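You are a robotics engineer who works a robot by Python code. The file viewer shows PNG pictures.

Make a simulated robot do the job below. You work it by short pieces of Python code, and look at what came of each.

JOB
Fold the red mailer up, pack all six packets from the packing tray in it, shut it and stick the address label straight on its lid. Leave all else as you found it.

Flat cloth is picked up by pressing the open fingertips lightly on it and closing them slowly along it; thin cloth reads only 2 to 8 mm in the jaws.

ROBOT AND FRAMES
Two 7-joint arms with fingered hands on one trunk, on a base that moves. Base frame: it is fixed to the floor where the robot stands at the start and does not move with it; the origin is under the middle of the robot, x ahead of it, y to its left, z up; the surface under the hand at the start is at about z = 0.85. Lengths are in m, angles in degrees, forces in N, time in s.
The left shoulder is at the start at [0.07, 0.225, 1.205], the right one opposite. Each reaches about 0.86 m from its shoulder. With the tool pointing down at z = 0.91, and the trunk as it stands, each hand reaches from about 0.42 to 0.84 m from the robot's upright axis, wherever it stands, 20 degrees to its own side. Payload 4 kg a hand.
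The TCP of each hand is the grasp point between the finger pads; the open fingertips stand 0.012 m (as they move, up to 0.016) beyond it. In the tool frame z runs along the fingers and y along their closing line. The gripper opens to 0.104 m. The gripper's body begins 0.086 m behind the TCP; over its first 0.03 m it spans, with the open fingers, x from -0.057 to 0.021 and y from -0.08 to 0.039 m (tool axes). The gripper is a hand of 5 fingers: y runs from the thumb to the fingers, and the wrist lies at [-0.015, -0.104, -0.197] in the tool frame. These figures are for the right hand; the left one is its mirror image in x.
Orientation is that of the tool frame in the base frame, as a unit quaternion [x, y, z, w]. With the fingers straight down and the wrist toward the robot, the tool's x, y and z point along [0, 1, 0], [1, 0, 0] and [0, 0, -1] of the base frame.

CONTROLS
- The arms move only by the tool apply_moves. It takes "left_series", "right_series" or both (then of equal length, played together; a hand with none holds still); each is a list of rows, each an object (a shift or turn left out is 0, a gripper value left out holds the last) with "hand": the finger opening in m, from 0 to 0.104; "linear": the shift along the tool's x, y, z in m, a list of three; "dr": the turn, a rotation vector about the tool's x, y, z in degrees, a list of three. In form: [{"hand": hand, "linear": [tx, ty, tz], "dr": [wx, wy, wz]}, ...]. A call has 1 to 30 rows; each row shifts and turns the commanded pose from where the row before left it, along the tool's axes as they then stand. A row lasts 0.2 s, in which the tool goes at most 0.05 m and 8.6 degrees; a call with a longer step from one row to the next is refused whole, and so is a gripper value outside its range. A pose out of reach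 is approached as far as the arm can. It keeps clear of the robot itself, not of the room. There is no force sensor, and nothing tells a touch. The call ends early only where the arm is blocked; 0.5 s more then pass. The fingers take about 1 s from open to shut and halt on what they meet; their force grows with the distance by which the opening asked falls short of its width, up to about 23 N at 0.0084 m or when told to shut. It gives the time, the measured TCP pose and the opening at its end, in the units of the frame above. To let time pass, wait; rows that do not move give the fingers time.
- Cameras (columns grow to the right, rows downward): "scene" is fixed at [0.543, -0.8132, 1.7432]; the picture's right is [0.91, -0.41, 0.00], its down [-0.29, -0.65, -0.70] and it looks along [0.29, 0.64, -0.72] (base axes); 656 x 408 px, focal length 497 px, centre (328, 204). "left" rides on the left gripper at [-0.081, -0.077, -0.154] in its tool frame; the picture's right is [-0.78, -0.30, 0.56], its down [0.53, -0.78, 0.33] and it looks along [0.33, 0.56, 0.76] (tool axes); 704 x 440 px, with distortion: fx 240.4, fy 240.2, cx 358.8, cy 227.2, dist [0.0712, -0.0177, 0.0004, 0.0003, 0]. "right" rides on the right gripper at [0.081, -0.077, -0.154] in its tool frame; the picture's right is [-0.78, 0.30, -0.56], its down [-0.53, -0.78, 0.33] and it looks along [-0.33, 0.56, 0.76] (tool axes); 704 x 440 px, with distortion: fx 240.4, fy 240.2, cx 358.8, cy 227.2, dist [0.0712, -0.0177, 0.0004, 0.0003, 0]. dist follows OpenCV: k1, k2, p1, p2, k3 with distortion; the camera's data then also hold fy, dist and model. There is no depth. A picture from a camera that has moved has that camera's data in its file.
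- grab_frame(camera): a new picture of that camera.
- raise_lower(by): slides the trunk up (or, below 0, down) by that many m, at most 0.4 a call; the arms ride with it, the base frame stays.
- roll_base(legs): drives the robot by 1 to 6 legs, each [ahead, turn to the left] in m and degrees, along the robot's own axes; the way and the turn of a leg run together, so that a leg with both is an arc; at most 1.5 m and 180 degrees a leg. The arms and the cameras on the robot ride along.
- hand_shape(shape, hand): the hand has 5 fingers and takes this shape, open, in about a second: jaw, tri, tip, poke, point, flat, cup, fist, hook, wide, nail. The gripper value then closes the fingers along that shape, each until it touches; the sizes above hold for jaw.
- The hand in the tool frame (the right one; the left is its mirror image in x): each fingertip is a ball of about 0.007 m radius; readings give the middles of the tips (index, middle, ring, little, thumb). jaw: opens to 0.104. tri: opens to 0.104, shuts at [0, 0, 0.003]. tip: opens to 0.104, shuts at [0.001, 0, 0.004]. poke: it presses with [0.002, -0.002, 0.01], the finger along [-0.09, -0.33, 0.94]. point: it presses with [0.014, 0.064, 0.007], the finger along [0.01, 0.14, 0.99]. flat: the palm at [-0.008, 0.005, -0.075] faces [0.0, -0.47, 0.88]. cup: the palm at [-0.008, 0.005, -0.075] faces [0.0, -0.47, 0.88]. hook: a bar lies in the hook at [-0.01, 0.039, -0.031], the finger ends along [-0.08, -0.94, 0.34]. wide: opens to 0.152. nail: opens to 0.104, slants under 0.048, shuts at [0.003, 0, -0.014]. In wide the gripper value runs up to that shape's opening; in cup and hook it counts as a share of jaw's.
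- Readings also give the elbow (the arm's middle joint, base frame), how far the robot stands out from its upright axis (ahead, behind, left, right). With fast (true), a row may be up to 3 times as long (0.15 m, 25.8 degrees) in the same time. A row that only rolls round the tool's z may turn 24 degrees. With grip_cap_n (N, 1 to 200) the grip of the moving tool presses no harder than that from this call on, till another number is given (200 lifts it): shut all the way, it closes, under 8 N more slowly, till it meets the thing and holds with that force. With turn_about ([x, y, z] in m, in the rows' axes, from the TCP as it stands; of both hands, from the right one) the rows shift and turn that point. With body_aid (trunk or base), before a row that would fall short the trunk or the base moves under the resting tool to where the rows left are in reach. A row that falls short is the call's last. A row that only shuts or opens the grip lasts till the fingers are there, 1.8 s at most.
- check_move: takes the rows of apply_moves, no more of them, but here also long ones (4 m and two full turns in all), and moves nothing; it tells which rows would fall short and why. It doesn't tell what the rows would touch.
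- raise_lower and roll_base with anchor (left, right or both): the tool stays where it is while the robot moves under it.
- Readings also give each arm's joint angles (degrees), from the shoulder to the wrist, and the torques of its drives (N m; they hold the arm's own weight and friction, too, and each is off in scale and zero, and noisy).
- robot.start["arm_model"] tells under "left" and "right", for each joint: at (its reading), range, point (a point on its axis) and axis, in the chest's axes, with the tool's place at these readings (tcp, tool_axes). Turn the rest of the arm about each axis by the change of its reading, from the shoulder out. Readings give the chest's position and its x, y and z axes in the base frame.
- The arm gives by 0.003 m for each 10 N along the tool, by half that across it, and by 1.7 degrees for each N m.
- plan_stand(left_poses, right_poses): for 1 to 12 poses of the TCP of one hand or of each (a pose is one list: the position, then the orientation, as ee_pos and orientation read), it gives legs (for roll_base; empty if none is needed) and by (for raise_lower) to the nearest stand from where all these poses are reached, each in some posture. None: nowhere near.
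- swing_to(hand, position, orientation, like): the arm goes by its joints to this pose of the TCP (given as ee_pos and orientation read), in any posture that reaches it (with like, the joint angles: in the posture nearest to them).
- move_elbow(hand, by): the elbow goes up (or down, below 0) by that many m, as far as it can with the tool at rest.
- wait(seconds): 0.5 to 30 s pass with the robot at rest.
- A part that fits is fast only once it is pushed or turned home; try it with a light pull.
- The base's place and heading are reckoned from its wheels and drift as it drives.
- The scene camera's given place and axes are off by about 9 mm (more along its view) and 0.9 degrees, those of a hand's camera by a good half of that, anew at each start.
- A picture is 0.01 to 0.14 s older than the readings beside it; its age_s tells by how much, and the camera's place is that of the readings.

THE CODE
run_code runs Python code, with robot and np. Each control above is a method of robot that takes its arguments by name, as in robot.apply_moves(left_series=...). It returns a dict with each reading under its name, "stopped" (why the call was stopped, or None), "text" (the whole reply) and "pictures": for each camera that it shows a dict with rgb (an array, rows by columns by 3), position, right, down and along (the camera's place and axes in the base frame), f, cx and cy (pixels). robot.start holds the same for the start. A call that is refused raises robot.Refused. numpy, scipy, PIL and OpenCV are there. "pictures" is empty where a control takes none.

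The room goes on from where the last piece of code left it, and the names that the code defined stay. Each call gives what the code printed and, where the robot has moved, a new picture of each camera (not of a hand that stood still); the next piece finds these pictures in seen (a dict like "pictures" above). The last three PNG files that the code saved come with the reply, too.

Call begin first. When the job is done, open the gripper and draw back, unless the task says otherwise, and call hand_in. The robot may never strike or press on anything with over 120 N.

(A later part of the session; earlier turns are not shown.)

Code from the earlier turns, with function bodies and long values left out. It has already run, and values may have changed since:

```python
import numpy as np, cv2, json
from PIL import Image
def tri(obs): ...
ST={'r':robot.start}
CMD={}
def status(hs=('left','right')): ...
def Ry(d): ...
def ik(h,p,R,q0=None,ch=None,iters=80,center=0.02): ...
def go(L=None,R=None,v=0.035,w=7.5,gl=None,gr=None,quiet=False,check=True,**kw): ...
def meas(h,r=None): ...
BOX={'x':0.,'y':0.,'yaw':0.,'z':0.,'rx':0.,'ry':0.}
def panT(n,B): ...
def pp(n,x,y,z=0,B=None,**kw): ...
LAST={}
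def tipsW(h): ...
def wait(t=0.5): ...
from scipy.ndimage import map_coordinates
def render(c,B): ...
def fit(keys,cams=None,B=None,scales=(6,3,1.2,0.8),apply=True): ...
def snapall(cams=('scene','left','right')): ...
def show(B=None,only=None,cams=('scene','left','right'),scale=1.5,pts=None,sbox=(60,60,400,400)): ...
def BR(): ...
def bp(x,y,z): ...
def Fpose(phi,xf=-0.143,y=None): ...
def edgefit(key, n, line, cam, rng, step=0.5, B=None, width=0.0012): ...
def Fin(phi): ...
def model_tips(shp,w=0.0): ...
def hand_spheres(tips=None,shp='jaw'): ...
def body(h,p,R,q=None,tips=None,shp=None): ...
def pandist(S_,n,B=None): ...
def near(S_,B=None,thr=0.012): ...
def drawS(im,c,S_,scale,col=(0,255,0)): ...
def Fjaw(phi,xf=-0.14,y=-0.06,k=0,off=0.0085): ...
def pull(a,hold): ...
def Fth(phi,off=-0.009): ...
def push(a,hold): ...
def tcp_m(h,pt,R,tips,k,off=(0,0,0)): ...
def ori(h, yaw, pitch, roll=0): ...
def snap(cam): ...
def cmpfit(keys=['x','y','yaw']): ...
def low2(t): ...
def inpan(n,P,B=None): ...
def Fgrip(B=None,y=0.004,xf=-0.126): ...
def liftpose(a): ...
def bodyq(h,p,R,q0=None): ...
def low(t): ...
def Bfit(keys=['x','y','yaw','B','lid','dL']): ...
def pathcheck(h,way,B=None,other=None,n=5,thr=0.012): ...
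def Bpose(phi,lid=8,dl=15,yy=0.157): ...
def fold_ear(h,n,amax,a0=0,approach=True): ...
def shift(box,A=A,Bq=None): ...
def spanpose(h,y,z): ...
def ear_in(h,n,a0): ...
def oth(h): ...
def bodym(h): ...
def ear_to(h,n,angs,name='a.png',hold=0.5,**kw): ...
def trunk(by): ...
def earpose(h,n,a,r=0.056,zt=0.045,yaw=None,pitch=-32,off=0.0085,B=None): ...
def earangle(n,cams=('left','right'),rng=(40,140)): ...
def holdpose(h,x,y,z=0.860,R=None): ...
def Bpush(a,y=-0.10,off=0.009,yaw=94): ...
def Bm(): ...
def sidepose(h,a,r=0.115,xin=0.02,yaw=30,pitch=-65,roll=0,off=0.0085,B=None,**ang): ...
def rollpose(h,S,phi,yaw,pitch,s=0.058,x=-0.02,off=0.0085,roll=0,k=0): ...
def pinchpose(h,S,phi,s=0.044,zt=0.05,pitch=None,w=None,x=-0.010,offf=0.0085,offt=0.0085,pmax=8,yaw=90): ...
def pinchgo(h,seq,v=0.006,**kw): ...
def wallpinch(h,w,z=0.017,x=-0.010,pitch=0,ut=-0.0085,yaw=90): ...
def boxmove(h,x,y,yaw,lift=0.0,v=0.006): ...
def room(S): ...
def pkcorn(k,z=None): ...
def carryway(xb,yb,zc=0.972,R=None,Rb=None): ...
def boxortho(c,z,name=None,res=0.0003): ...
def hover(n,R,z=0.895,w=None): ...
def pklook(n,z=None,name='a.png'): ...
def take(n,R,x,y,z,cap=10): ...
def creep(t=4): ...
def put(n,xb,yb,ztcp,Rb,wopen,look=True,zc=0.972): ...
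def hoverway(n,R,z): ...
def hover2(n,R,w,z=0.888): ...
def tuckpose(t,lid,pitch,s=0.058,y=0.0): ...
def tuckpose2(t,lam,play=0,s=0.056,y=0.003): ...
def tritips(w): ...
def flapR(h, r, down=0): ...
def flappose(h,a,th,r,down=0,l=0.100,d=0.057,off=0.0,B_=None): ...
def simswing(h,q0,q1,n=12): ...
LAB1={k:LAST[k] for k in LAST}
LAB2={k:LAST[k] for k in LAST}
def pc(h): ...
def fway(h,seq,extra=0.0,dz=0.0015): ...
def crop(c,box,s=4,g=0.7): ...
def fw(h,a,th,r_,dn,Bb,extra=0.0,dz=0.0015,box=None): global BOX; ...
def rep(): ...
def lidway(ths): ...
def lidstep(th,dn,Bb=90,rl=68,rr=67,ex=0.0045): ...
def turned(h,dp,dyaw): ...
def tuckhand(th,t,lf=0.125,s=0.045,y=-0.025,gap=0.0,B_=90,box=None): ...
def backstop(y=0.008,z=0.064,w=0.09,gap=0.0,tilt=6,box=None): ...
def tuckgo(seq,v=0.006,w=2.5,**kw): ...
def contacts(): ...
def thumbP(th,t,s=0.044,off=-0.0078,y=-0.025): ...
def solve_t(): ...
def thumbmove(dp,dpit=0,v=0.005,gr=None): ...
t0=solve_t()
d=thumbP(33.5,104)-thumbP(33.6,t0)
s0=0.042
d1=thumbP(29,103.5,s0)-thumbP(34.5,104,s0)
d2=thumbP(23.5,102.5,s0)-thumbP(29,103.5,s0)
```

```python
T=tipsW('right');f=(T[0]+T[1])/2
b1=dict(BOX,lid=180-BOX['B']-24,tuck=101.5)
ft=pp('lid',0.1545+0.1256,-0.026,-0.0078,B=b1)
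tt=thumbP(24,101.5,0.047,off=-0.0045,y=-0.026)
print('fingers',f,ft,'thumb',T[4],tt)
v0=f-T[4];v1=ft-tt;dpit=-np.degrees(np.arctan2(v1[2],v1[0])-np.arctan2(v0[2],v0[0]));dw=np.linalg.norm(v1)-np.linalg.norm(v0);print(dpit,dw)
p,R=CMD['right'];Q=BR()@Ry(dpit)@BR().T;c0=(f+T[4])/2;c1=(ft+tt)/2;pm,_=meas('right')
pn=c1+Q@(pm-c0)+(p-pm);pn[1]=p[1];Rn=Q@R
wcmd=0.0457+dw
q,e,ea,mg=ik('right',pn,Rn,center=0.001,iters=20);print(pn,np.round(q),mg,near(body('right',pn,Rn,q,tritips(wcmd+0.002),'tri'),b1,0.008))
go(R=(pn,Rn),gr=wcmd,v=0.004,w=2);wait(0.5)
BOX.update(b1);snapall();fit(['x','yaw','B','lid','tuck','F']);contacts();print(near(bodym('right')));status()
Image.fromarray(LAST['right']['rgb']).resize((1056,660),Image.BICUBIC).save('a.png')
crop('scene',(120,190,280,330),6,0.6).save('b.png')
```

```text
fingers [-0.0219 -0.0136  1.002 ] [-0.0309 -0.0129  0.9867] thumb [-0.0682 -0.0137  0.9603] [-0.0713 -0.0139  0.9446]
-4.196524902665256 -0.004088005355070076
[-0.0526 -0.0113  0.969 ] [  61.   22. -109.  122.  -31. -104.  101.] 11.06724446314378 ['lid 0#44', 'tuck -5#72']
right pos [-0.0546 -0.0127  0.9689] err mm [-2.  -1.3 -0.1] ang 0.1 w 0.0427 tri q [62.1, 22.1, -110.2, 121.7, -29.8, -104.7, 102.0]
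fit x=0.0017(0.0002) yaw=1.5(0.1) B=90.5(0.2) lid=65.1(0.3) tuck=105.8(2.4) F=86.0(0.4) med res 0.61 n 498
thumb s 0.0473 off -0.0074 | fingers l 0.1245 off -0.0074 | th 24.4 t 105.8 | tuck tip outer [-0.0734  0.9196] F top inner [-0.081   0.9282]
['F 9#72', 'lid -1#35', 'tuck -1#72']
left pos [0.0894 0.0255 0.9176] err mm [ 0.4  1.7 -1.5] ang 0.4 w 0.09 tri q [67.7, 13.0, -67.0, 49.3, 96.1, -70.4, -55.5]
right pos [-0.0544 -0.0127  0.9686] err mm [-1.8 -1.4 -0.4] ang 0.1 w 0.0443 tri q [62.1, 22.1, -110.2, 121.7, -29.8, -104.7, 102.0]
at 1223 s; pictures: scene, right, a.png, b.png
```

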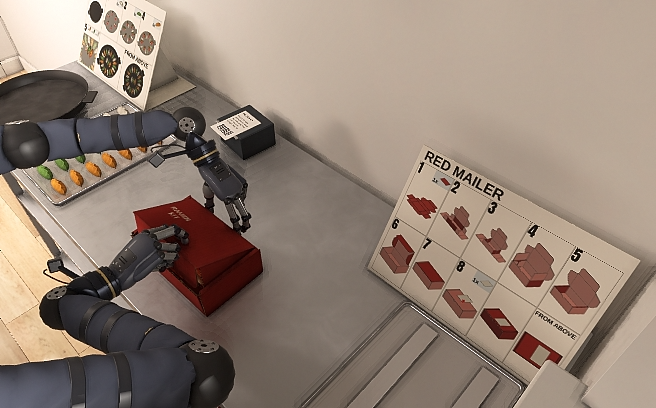

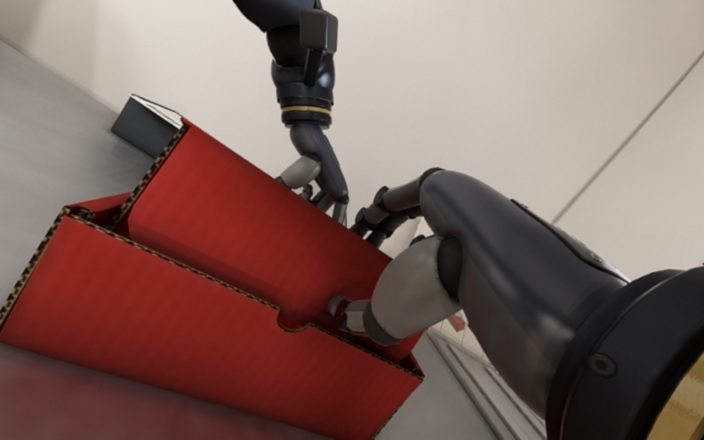

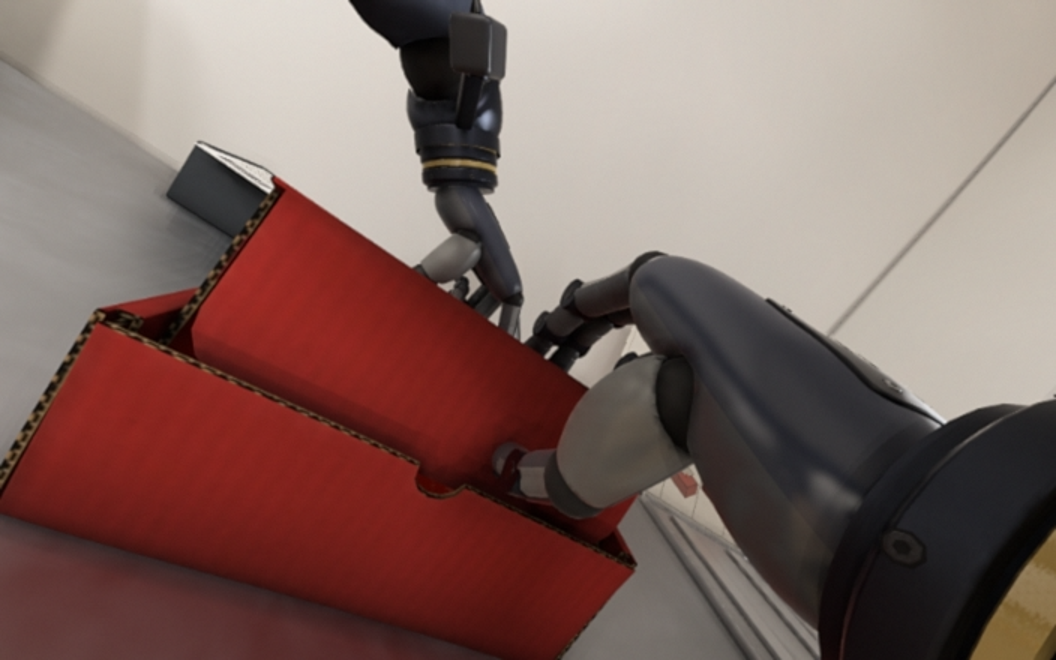

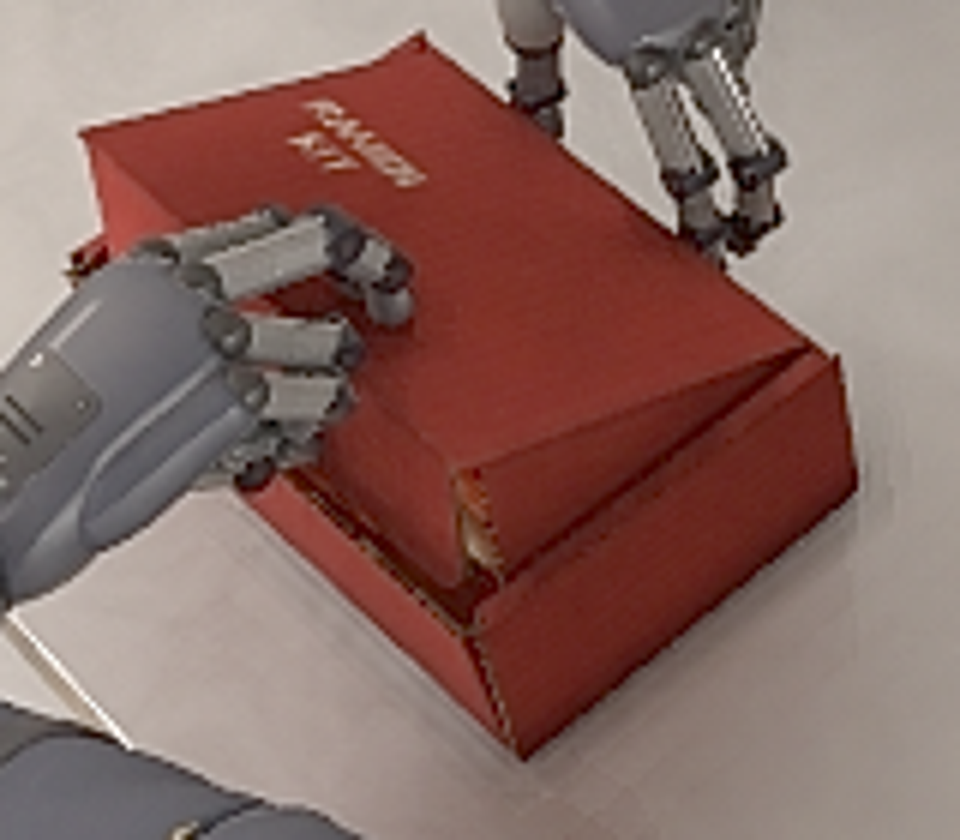

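```python
def fingmove(dp,dpit=0,v=0.005,w=3,gr=None):
    p,R=CMD['right'];T=tipsW('right');c=(T[0]+T[1])/2-meas('right')[0]+p;Q=BR()@Ry(dpit)@BR().T
    go(R=(c+Q@(p-c)+np.array(dp),Q@R),v=v,w=w,gr=gr,quiet=True);wait(0.5);status(['right'])
def lidP(th,l=0.1245,off=-0.0075): return pp('lid',0.1545+l,-0.026,off,B=dict(BOX,lid=180-BOX['B']-th))
fingmove(lidP(22.3)-lidP(24.4),0)
for k in range(3): fingmove([0,0,-0.0005],5 if k<2 else 12,w=2.5)
BOX.update(lid=180-BOX['B']-22,tuck=98);snapall();fit(['x','yaw','B','lid','F']);contacts();print(near(bodym('right')))
Image.fromarray(LAST['right']['rgb']).resize((1056,660),Image.BICUBIC).save('a.png')
crop('scene',(120,190,280,330),6,0.6).save('b.png')
```

```text
right pos [-0.0543 -0.0104  0.9649] err mm [ 0.3  1.  -0. ] ang 0.2 w 0.0408 tri q [61.5, 22.0, -110.6, 121.3, -30.5, -104.7, 102.3]
right pos [-0.0588 -0.0115  0.9668] err mm [-2.6 -0.   0.4] ang 0.3 w 0.0415 tri q [61.9, 22.9, -107.2, 123.5, -24.3, -103.5, 100.5]
right pos [-0.0579 -0.0119  0.9681] err mm [-0.4 -0.5  0.2] ang 0.3 w 0.0417 tri q [63.2, 23.3, -104.6, 125.0, -17.3, -102.7, 99.3]
right pos [-0.0596 -0.0124  0.9735] err mm [ 0.1 -0.9  0.6] ang 0.2 w 0.041 tri q [64.4, 24.3, -95.4, 126.4, -0.2, -100.5, 94.1]
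fit x=0.0007(0.0002) yaw=1.4(0.1) B=90.1(0.3) lid=68.0(0.3) F=85.9(0.4) med res 0.66 n 585
thumb s 0.0304 off -0.0150 | fingers l 0.1225 off -0.0082 | th 21.9 t 98.0 | tuck tip outer [-0.0819  0.915 ] F top inner [-0.0811  0.9282]
['lid -1#44', 'tuck 6#72']
at 1229 s; pictures: scene, right, left, a.png, b.png
```

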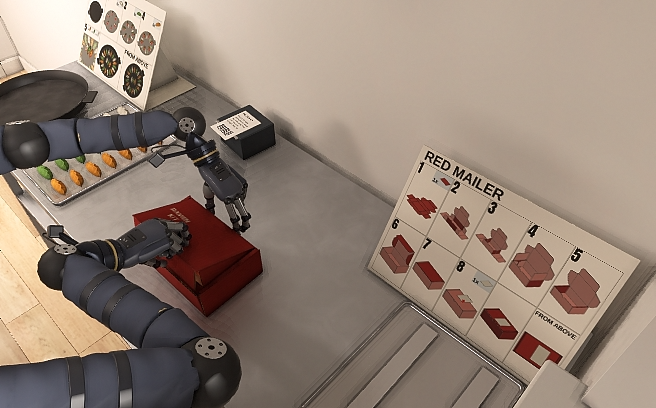

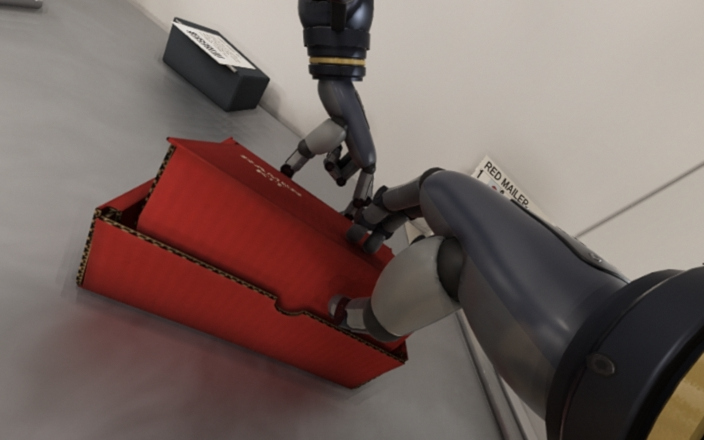

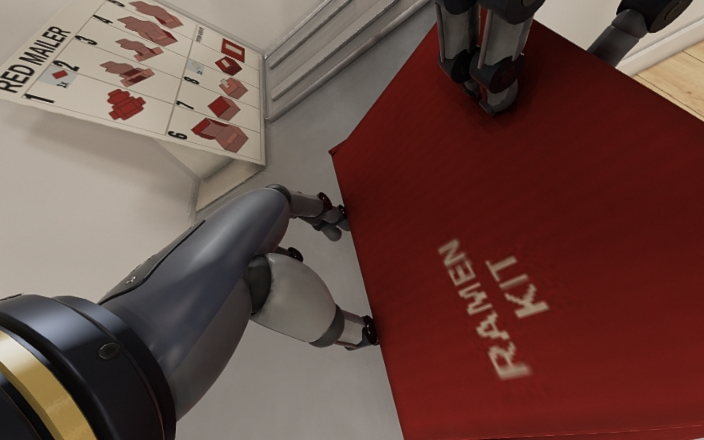

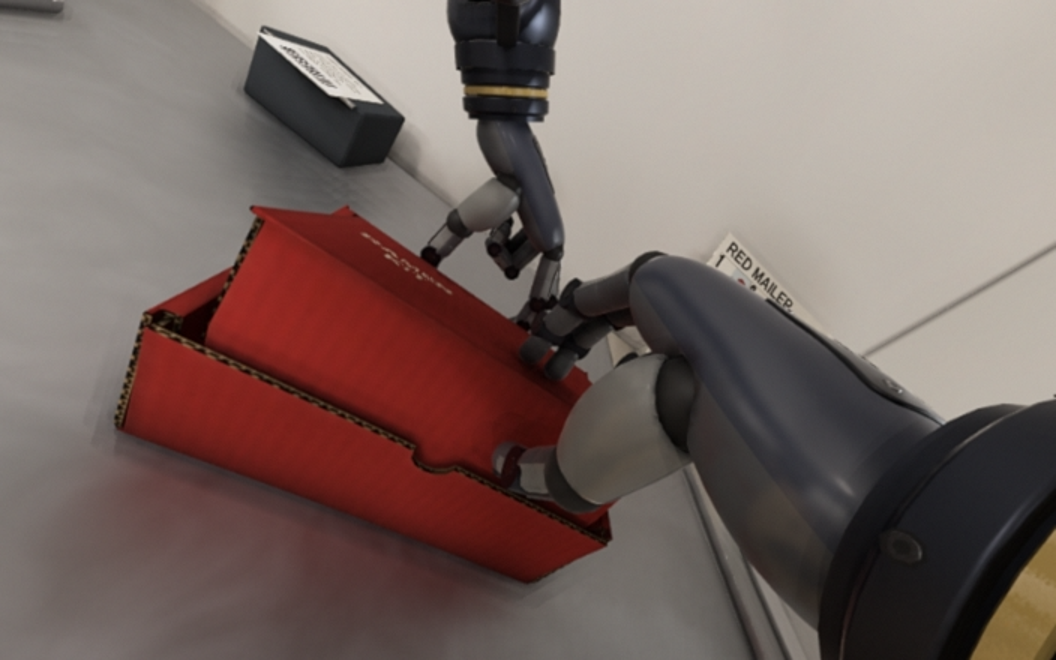

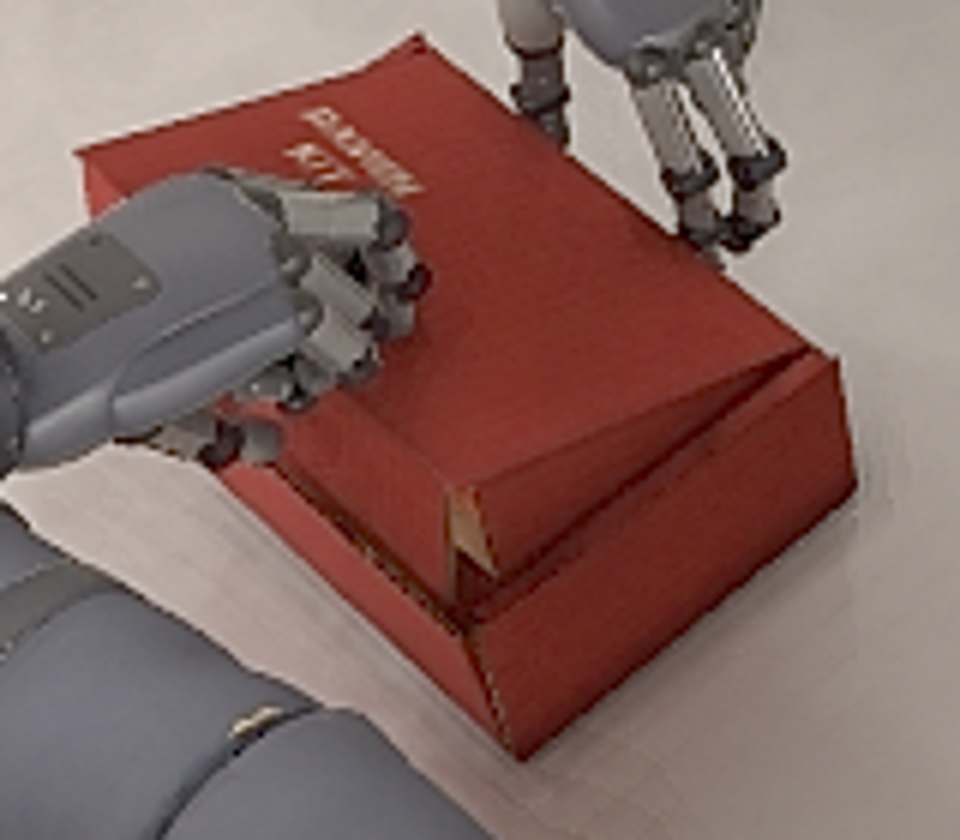

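```python
p,R=CMD['right'];print(np.degrees(np.arctan2(R[2,1],R[0,1])))
fingmove([0,0,0],22,w=4)
th=21.9
for th2 in (17,12,8):
    fingmove(lidP(th2,0.1225)-lidP(th,0.1225),0,v=0.005);th=th2
    print(near(bodym('right'),dict(BOX,lid=180-BOX['B']-th,tuck=92)),ST['r']['right_fingertips'][:2])
BOX.update(lid=180-BOX['B']-8,tuck=92);snapall();fit(['x','yaw','B','lid','F']);contacts()
Image.fromarray(LAST['right']['rgb']).resize((1056,660),Image.BICUBIC).save('a.png')
crop('scene',(120,190,280,330),6,0.6).save('b.png')
```

```text
25.09366500985564
right pos [-0.0603 -0.0119  0.9839] err mm [ 0.6 -0.4  0.4] ang 0.2 w 0.0415 tri q [68.8, 24.1, -82.2, 120.5, 32.1, -98.2, 85.6]
right pos [-0.0643 -0.0117  0.9758] err mm [ 0.6 -0.1  2. ] ang 0.2 w 0.0414 tri q [67.8, 24.3, -83.1, 120.9, 30.6, -98.0, 86.2]
['lid 1#44'] [[0.0092, 0.0273, 0.0025], [-0.0089, 0.0278, 0.004]]
right pos [-0.0689 -0.0129  0.9636] err mm [-0.7 -1.2 -0. ] ang 0.3 w 0.0416 tri q [66.6, 24.4, -84.1, 120.9, 29.1, -97.5, 86.7]
['lid -1#44'] [[0.0092, 0.0273, 0.0025], [-0.0091, 0.0274, 0.0035]]
right pos [-0.0709 -0.0114  0.9548] err mm [-0.7  0.4 -0.5] ang 0.2 w 0.0411 tri q [65.7, 24.5, -84.8, 120.8, 27.9, -97.0, 87.1]
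['lid -2#44'] [[0.0092, 0.0273, 0.0025], [-0.0092, 0.0274, 0.0041]]
fit x=0.0015(0.0002) yaw=1.4(0.1) B=91.1(0.2) lid=81.8(0.2) F=85.1(0.6) med res 0.65 n 450
thumb s -0.0009 off -0.0268 | fingers l 0.1226 off -0.0095 | th 7.1 t 92.0 | tuck tip outer [-0.082   0.8753] F top inner [-0.0822  0.9281]
at 1236 s; pictures: scene, right, left, a.png, b.png
```

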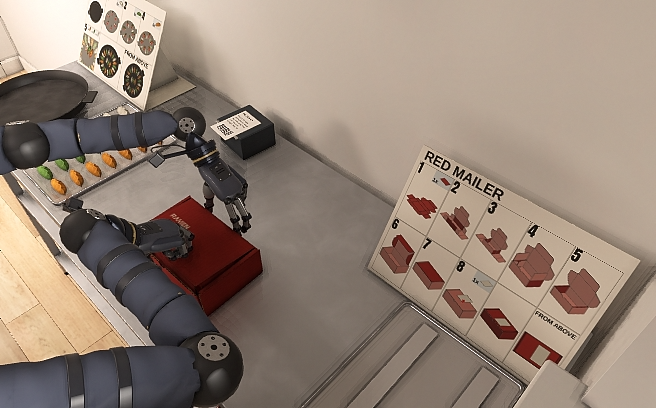

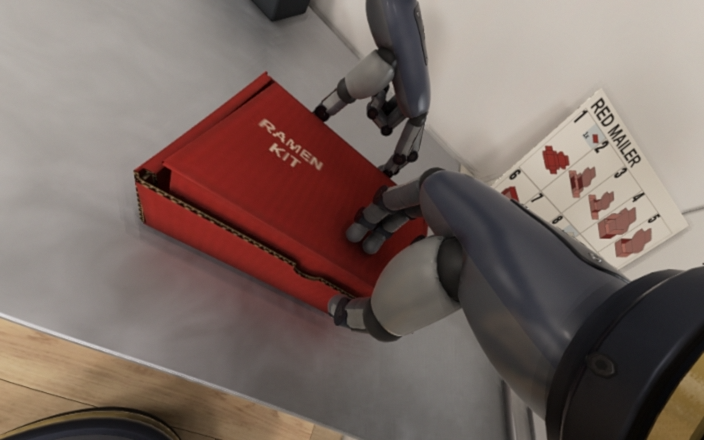

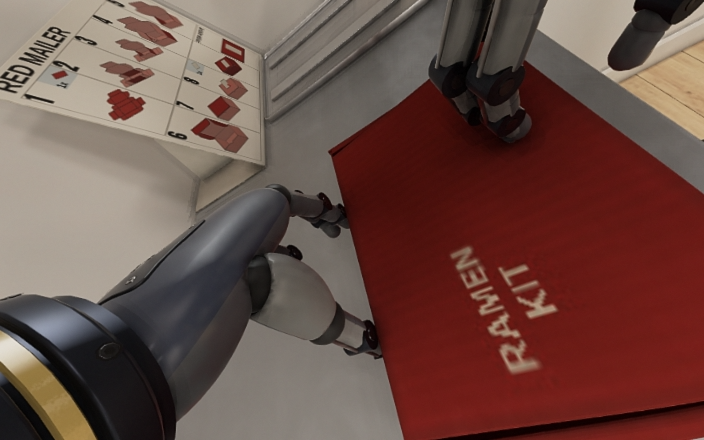

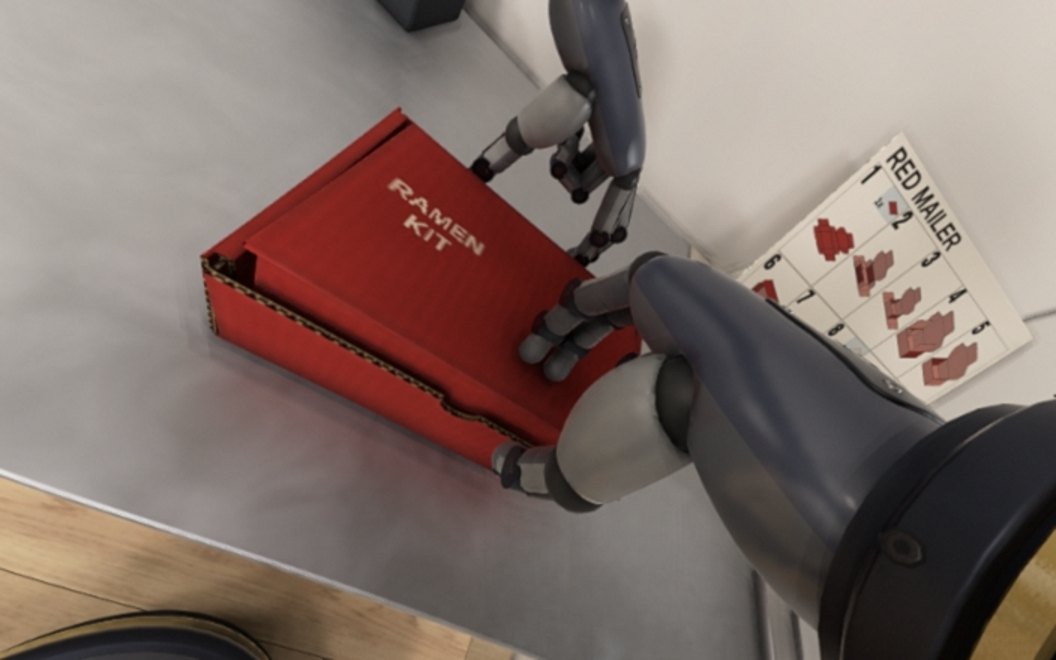

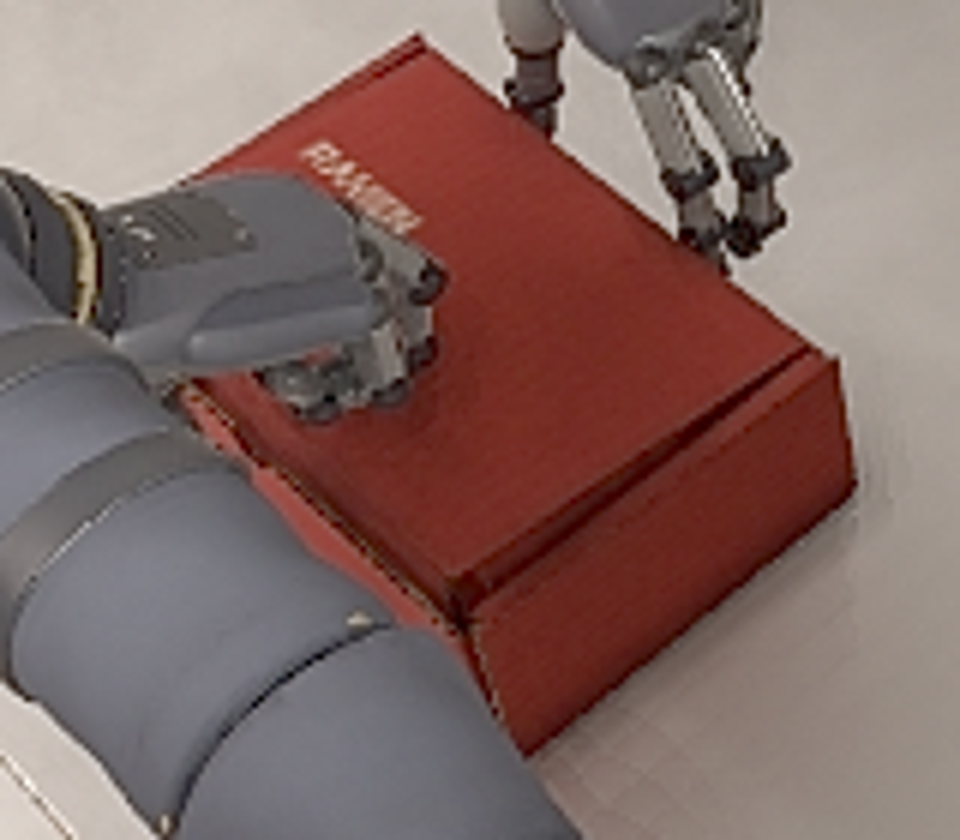

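```python
th=8
for th2 in (4,1.5,0,-1,-2):
    fingmove(lidP(th2,0.1225)-lidP(th,0.1225),0,v=0.004);th=th2
    T=tipsW('right');print(th,T[:2,2],ST['r']['right_fingertips'][:2],ST['r']['right_joint torques'])
    if (meas('right')[0]-CMD['right'][0])[2]>0.003: break
BOX.update(lid=180-BOX['B']-0,tuck=88);snapall();fit(['x','yaw','B','lid','F']);contacts()
Image.fromarray(LAST['right']['rgb']).resize((1056,660),Image.BICUBIC).save('a.png')
crop('scene',(120,190,280,330),6,0.6).save('b.png')
```

```text
right pos [-0.0714 -0.0138  0.9473] err mm [ 0.2 -1.9  0.5] ang 0.2 w 0.041 tri q [64.8, 24.7, -85.5, 120.6, 26.6, -96.2, 87.3]
4 [0.9462 0.9448] [[0.0092, 0.0273, 0.0025], [-0.0092, 0.0274, 0.0041]] [13.18, -0.57, 5.2, 0.97, -0.6, -0.27, -0.12]
right pos [-0.0722 -0.0125  0.9418] err mm [-0.1 -0.7  0.3] ang 0.2 w 0.04 tri q [64.2, 24.6, -86.0, 120.3, 25.9, -95.9, 87.5]
1.5 [0.9396 0.9393] [[0.0078, 0.0278, 0.0036], [-0.0092, 0.0274, 0.0041]] [13.49, -0.76, 5.4, 0.88, -0.63, -0.19, -0.1]
right pos [-0.0726 -0.0125  0.939 ] err mm [-0.2 -0.6  0.7] ang 0.2 w 0.0417 tri q [63.9, 24.7, -86.2, 120.2, 25.5, -95.6, 87.6]
0 [0.9378 0.9366] [[0.0083, 0.0282, 0.0027], [-0.0084, 0.028, 0.004]] [13.71, -1.67, 5.22, 0.83, -0.53, -0.24, -0.12]
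right pos [-0.0729 -0.0141  0.9377] err mm [-0.4 -2.2  1.6] ang 0.3 w 0.0403 tri q [63.8, 24.7, -86.3, 120.1, 25.2, -95.5, 87.6]
-1 [0.9348 0.9354] [[0.0089, 0.0277, 0.0044], [-0.0084, 0.028, 0.004]] [12.53, -1.51, 4.75, 1.08, -0.39, -0.13, -0.13]
right pos [-0.0719 -0.0126  0.9372] err mm [ 0.6 -0.7  3.2] ang 0.5 w 0.0401 tri q [63.6, 24.7, -86.4, 120.1, 24.7, -95.3, 87.8]
-2 [0.9348 0.9342] [[0.0091, 0.0273, 0.0041], [-0.0093, 0.0277, 0.0048]] [11.0, -0.41, 3.14, 0.26, 0.04, -0.1, -0.17]
fit x=0.0028(0.0002) yaw=1.3(0.1) B=90.4(0.2) lid=85.8(0.3) F=102.0(2.3) med res 0.68 n 451
thumb s 0.0090 off -0.0284 | fingers l 0.1237 off 0.0023 | th 3.9 t 88.0 | tuck tip outer [-0.0827  0.867 ] F top inner [-0.0595  0.9264]
at 1243 s; pictures: scene, right, left, a.png, b.png
```

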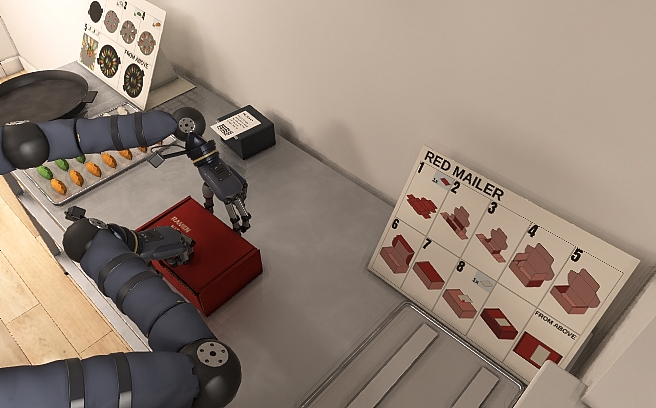

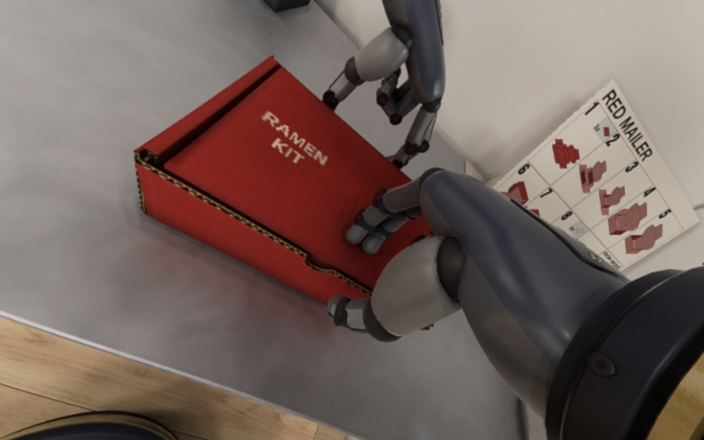

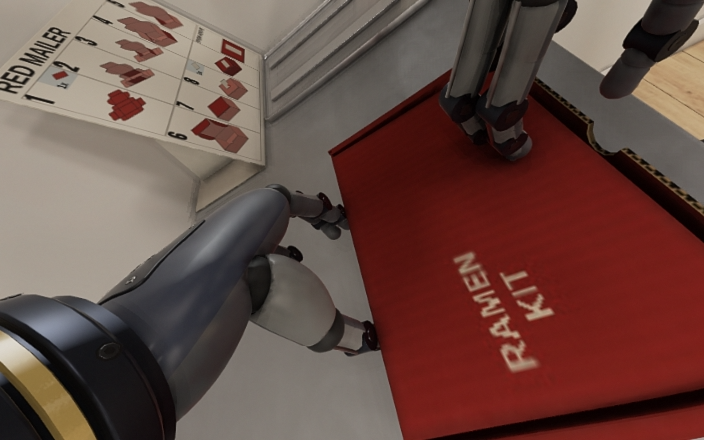

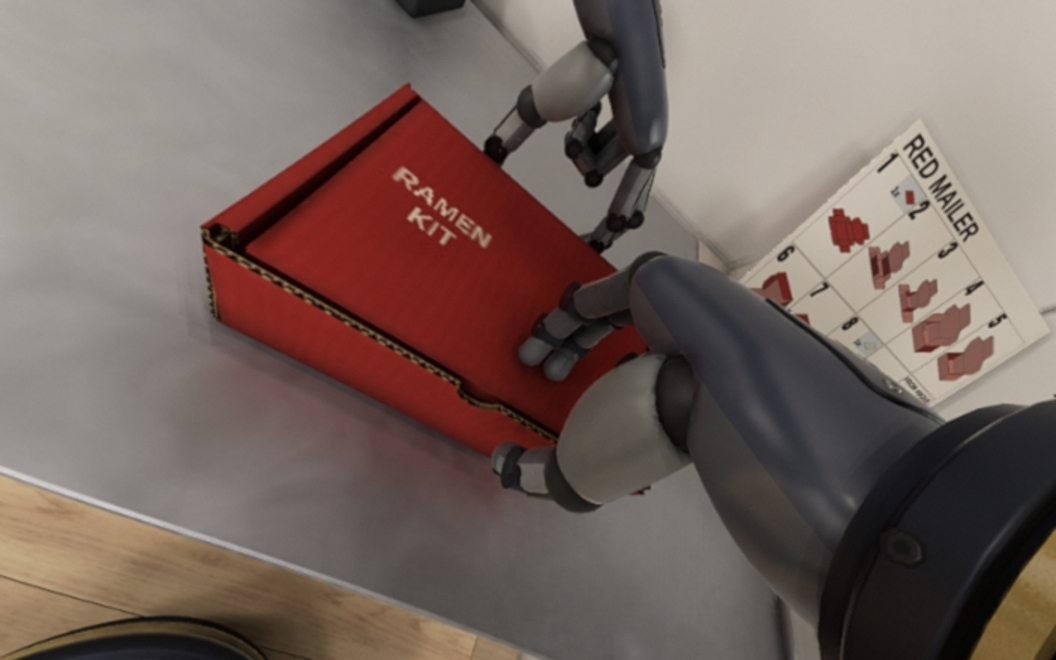

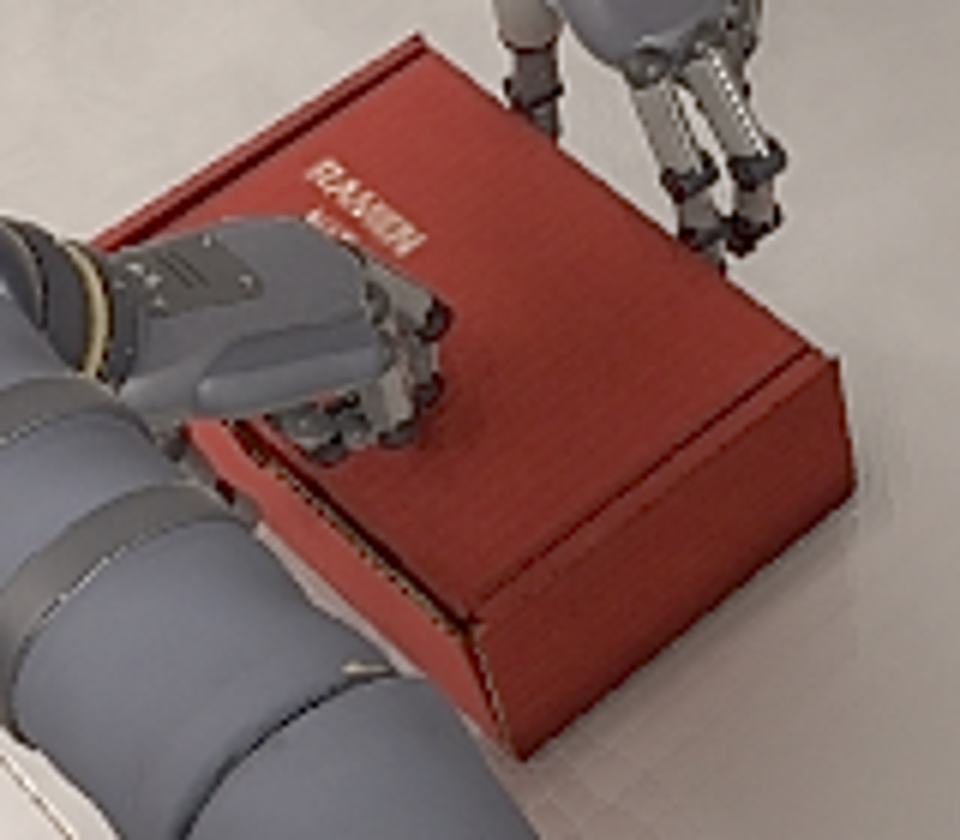

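```python
BOX.update(x=0.0018,B=90,lid=90.5,F=86,tuck=88)
fingmove([0,0,0.012],0,v=0.004)
snapall();A1=dict(LAST)
fingmove([0,0,0.04],0,v=0.02)
p,R=CMD['left'];go(L=[(p+[0.015,0,0.0],R),(p+[0.02,0.02,0.07],R)],v=0.015)
wait(2)
snapall()
Image.fromarray(A1['right']['rgb']).resize((1056,660),Image.BICUBIC).save('a.png')
crop('scene',(120,190,280,330),6,0.6).save('b.png')
```

```text
right pos [-0.073  -0.0117  0.9458] err mm [-0.4  0.2 -0.2] ang 0.1 w 0.0402 tri q [64.3, 24.6, -85.3, 120.6, 26.4, -96.5, 87.1]
right pos [-0.0734 -0.0115  0.9855] err mm [-0.9  0.4 -0.5] ang 0.3 w 0.0402 tri q [67.6, 24.1, -82.0, 122.7, 31.1, -100.2, 86.5]
left pos [0.1102 0.0446 0.9885] err mm [ 1.1  0.8 -0.6] ang 0.3 w 0.0879 tri q [73.9, 13.4, -63.7, 46.8, 97.0, -77.6, -55.1]
at 1250 s; pictures: scene, right, left, a.png, b.png
```

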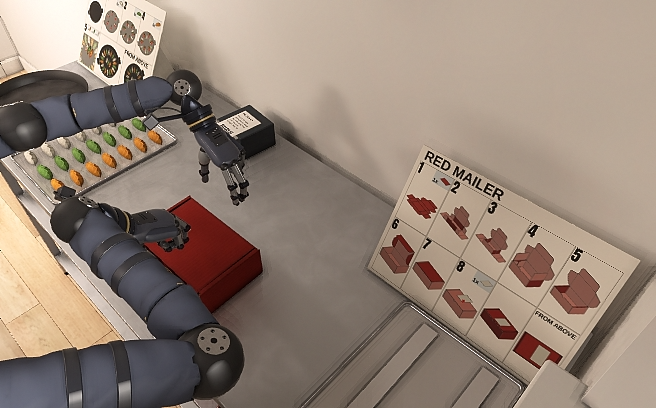

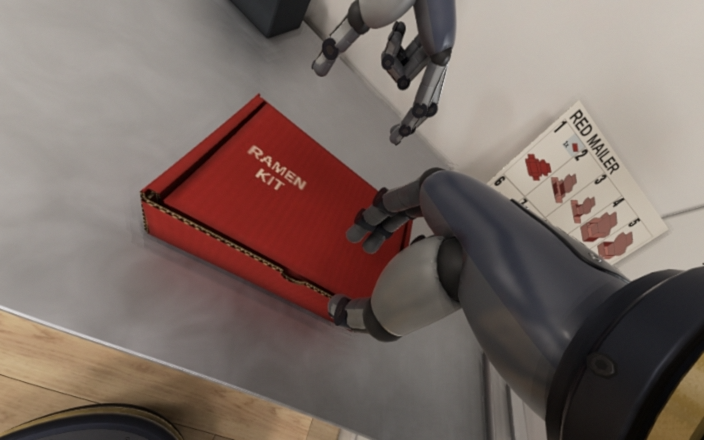

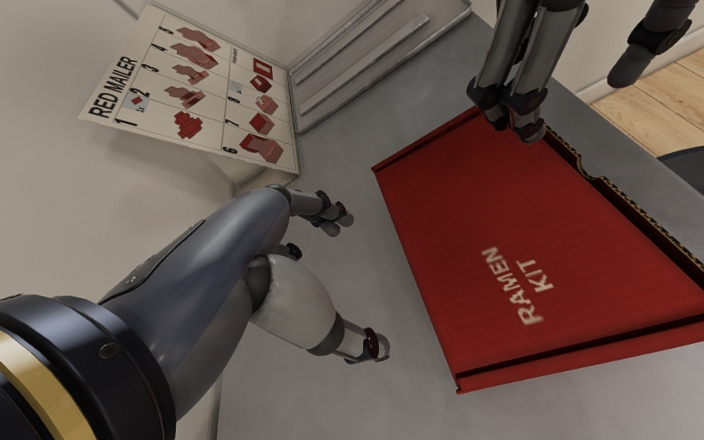

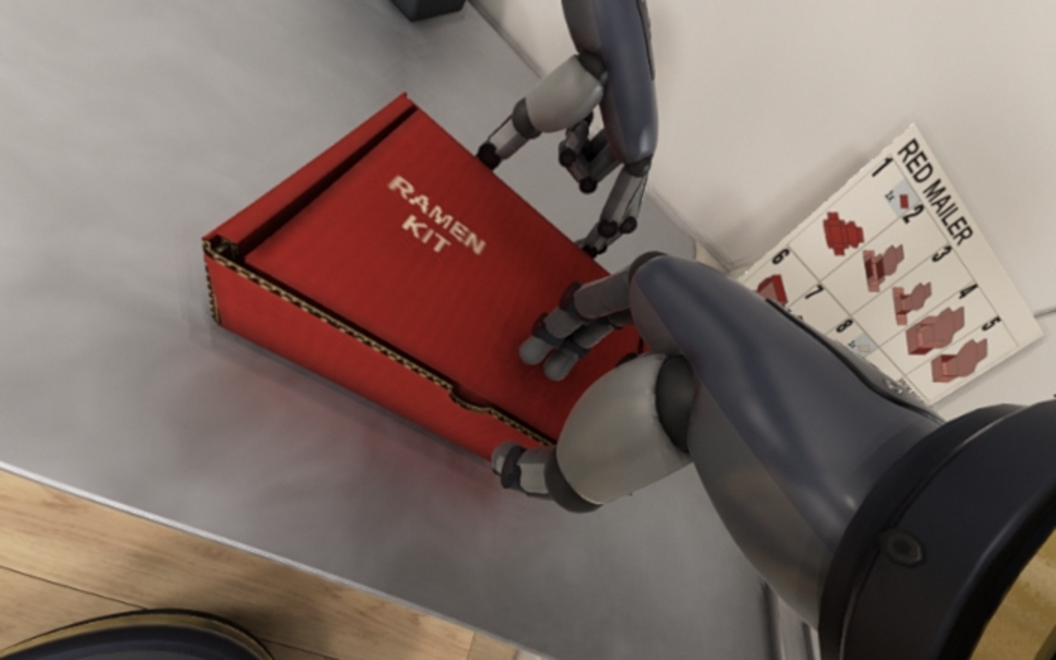

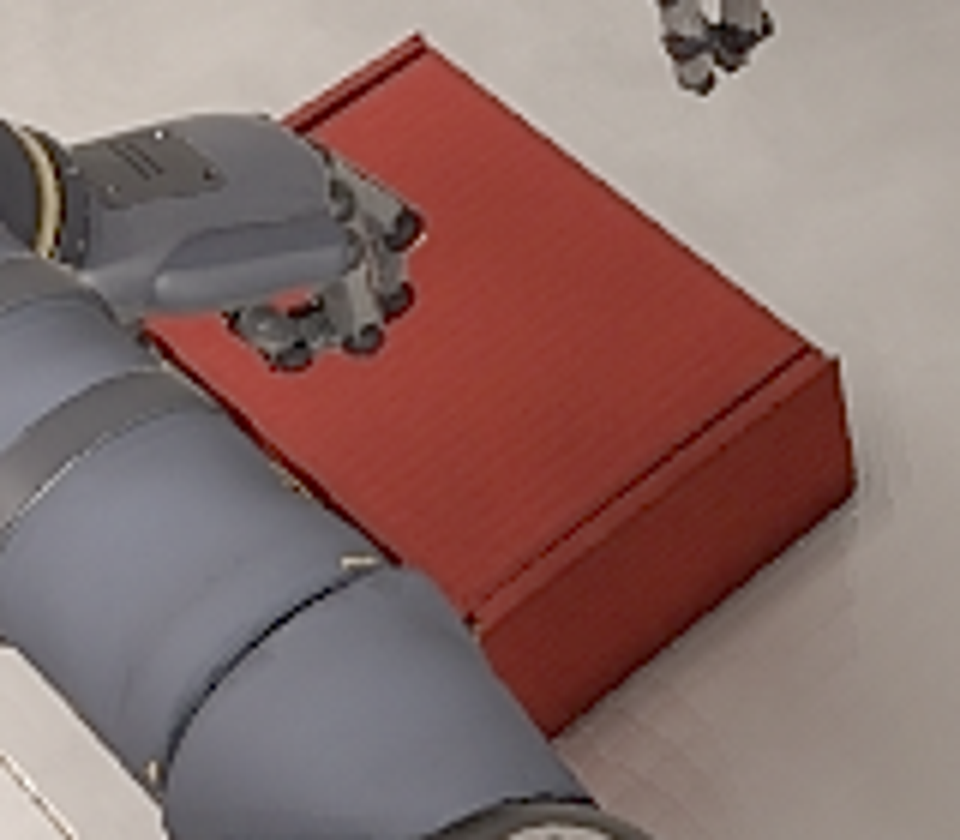

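```python
way=[(np.array([-0.07,-0.10,1.05]),ori('right',10,-10)),(np.array([-0.08,-0.26,1.05]),ori('right',45,-25))]
pathcheck('right',way,thr=0.02,n=3)
go(R=way,v=0.035);print(room(bodym('right'))[0])
snapall();SHUT0=dict(LAST)
crop(LAB2['left'],(115,70,275,210),6,0.7).save('a.png')
crop(LAB1['left'],(160,95,300,215),7,0.7).save('b.png')
crop('scene',(200,95,290,165),11,0.7).save('c.png')
```

```text
right pos [-0.0797 -0.2597  1.0504] err mm [0.3 0.3 0.4] ang 0.2 w 0.0402 tri q [63.4, 91.6, -76.6, 124.5, 115.6, -20.3, -36.6]
wall 0.096 sill 0.137 card 0.369 tray 0.230
at 1253 s; pictures: scene, right, a.png, b.png, c.png
```

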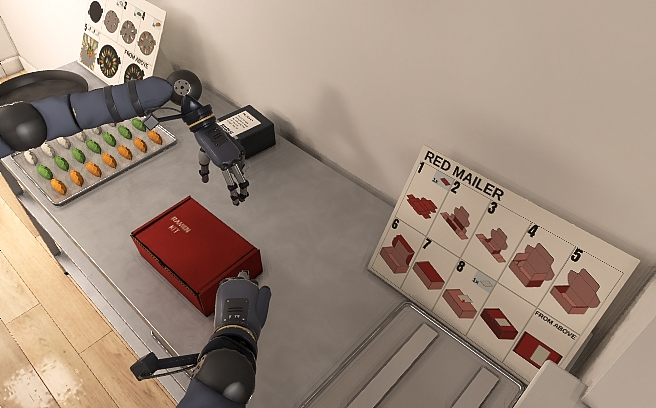

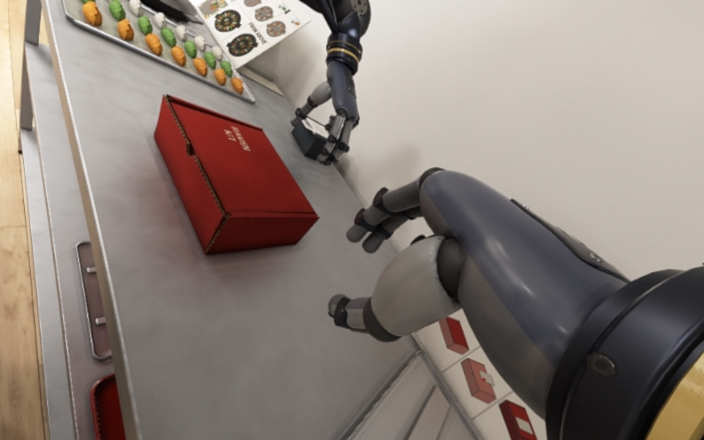

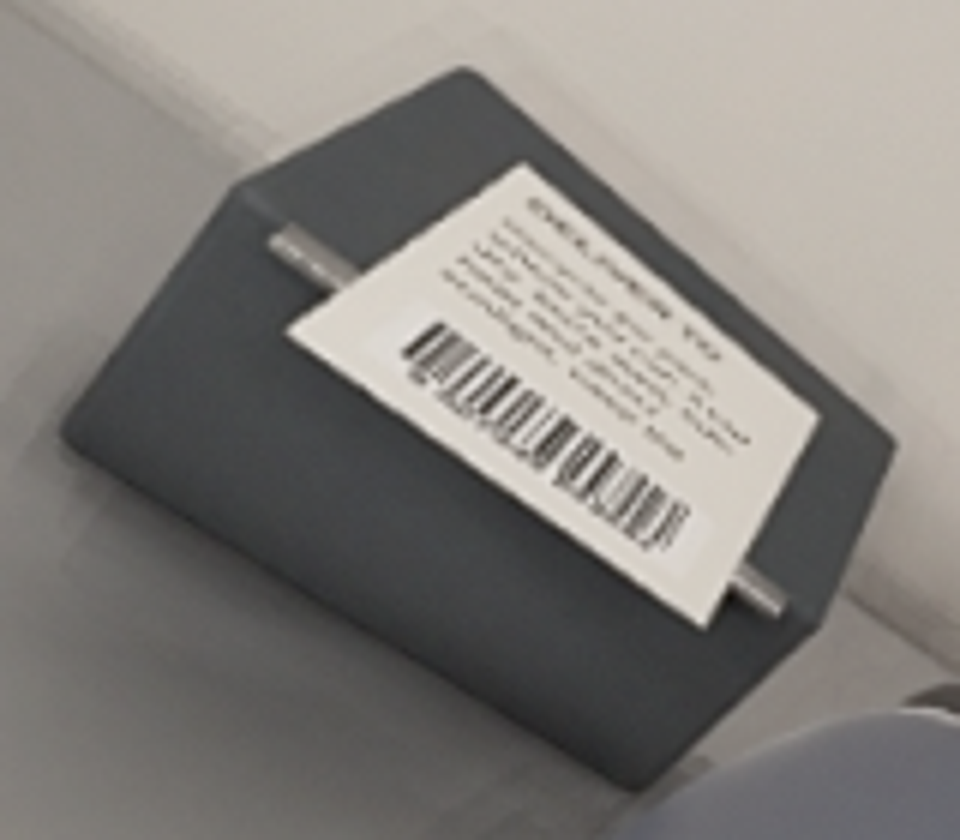

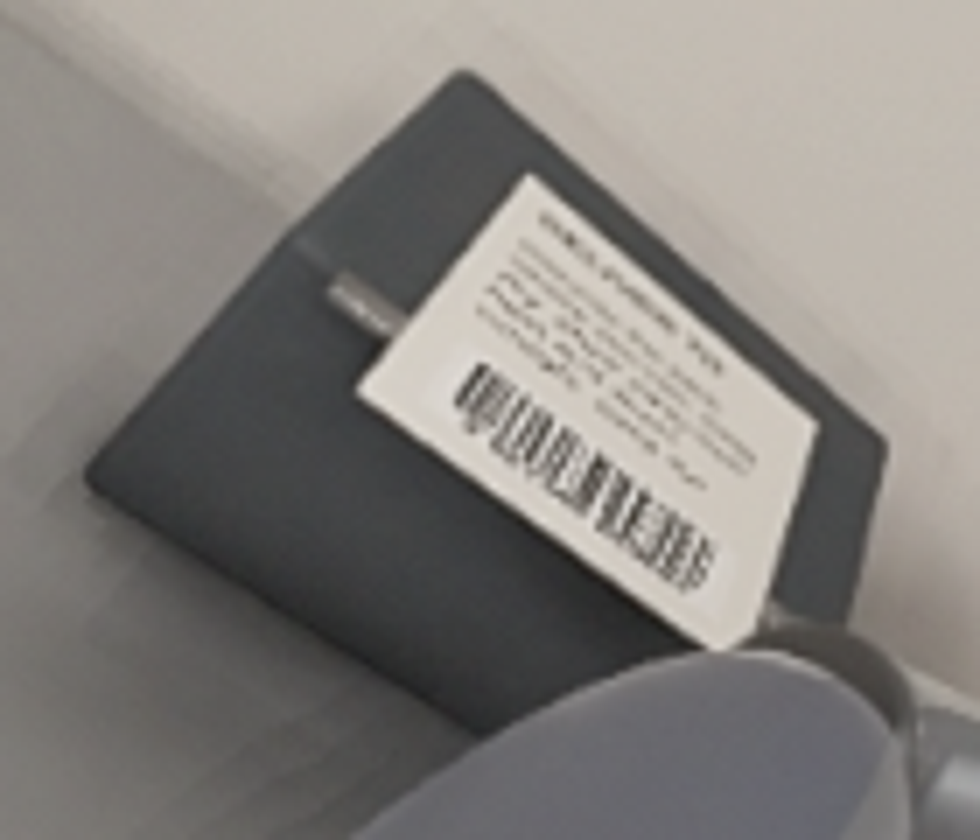

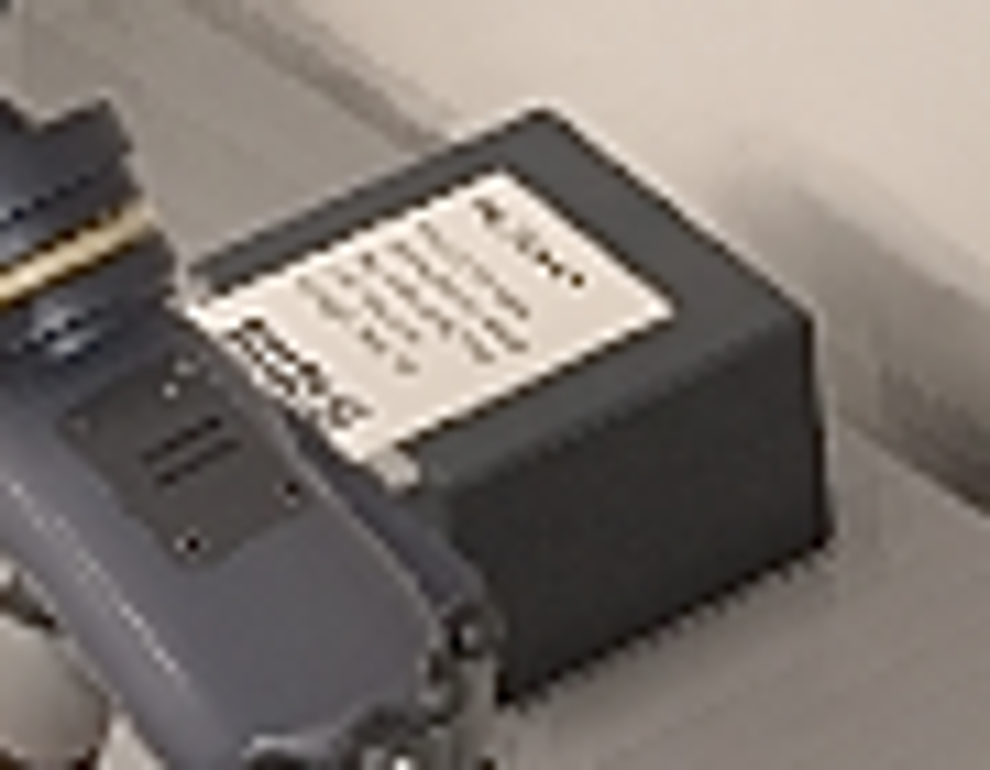

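```python
def cp(o,s,x,y): return (o[0]+x/s-0.5,o[1]+y/s-0.5)
def quad(c,approx,rad=2.5):
    # refine a bright quadrilateral: subpixel edge points per side
    g=c['rgb'].astype(float).mean(2);A=np.array(approx,float);E=[]
    cen=A.mean(0)
    for i in range(4):
        a,b=A[i],A[(i+1)%4];d=(b-a)/np.linalg.norm(b-a);n=np.array([d[1],-d[0]]);n*=np.sign(n@((a+b)/2-cen));pts=[]
        for t in np.linspace(0.1,0.9,17):
            m=a+(b-a)*t;s=np.linspace(-rad,rad,41);v=map_coordinates(g,[m[1]+n[1]*s,m[0]+n[0]*s],order=3)
            dv=-np.gradient(v);k=dv.argmax()
            if dv[k]>1.5 and 0<k<40: pts.append(m+n*s[k])
        E.append(np.array(pts))
    return E
L2=[cp((115,70),6,*a) for a in [(526,162),(820,416),(706,630),(286,333)]]
L1=[cp((160,95),7,*a) for a in [(529,173),(819,427),(720,655),(357,390)]]
crop(LAB2['scene'],(200,95,290,165),11,0.7).save('c.png')
for k in range(4): print(tri([(LAB2['left'],*L2[k]),(LAB1['left'],*L1[k])]))
S=[cp((200,95),11,*a) for a in [(503,168),(677,312)]]
for k in range(2): print(tri([(LAB2['left'],*L2[k]),(LAB1['left'],*L1[k]),(LAB2['scene'],*S[k])]))
```

```text
(array([0.3811, 0.3038, 0.9253]), [array([-0.2,  0.4]), array([ 0.2, -0.4])])
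(array([0.3651, 0.2305, 0.9287]), [array([-0.2,  0.4]), array([ 0.2, -0.3])])
(array([0.3003, 0.2305, 0.8987]), [array([ 0.2, -0.3]), array([-0.1,  0.3])])
(array([0.2678, 0.316 , 0.9251]), [array([-0.,  0.]), array([ 0., -0.])])
(array([0.384 , 0.3041, 0.9251]), [array([-0. , -0.4]), array([ 0.3, -1.2]), array([0. , 0.8])])
(array([0.3759, 0.2281, 0.9244]), [array([0.3, 0.1]), array([ 0., -1.]), array([-0.1,  0.6])])
at 1253 s; pictures: c.png
```

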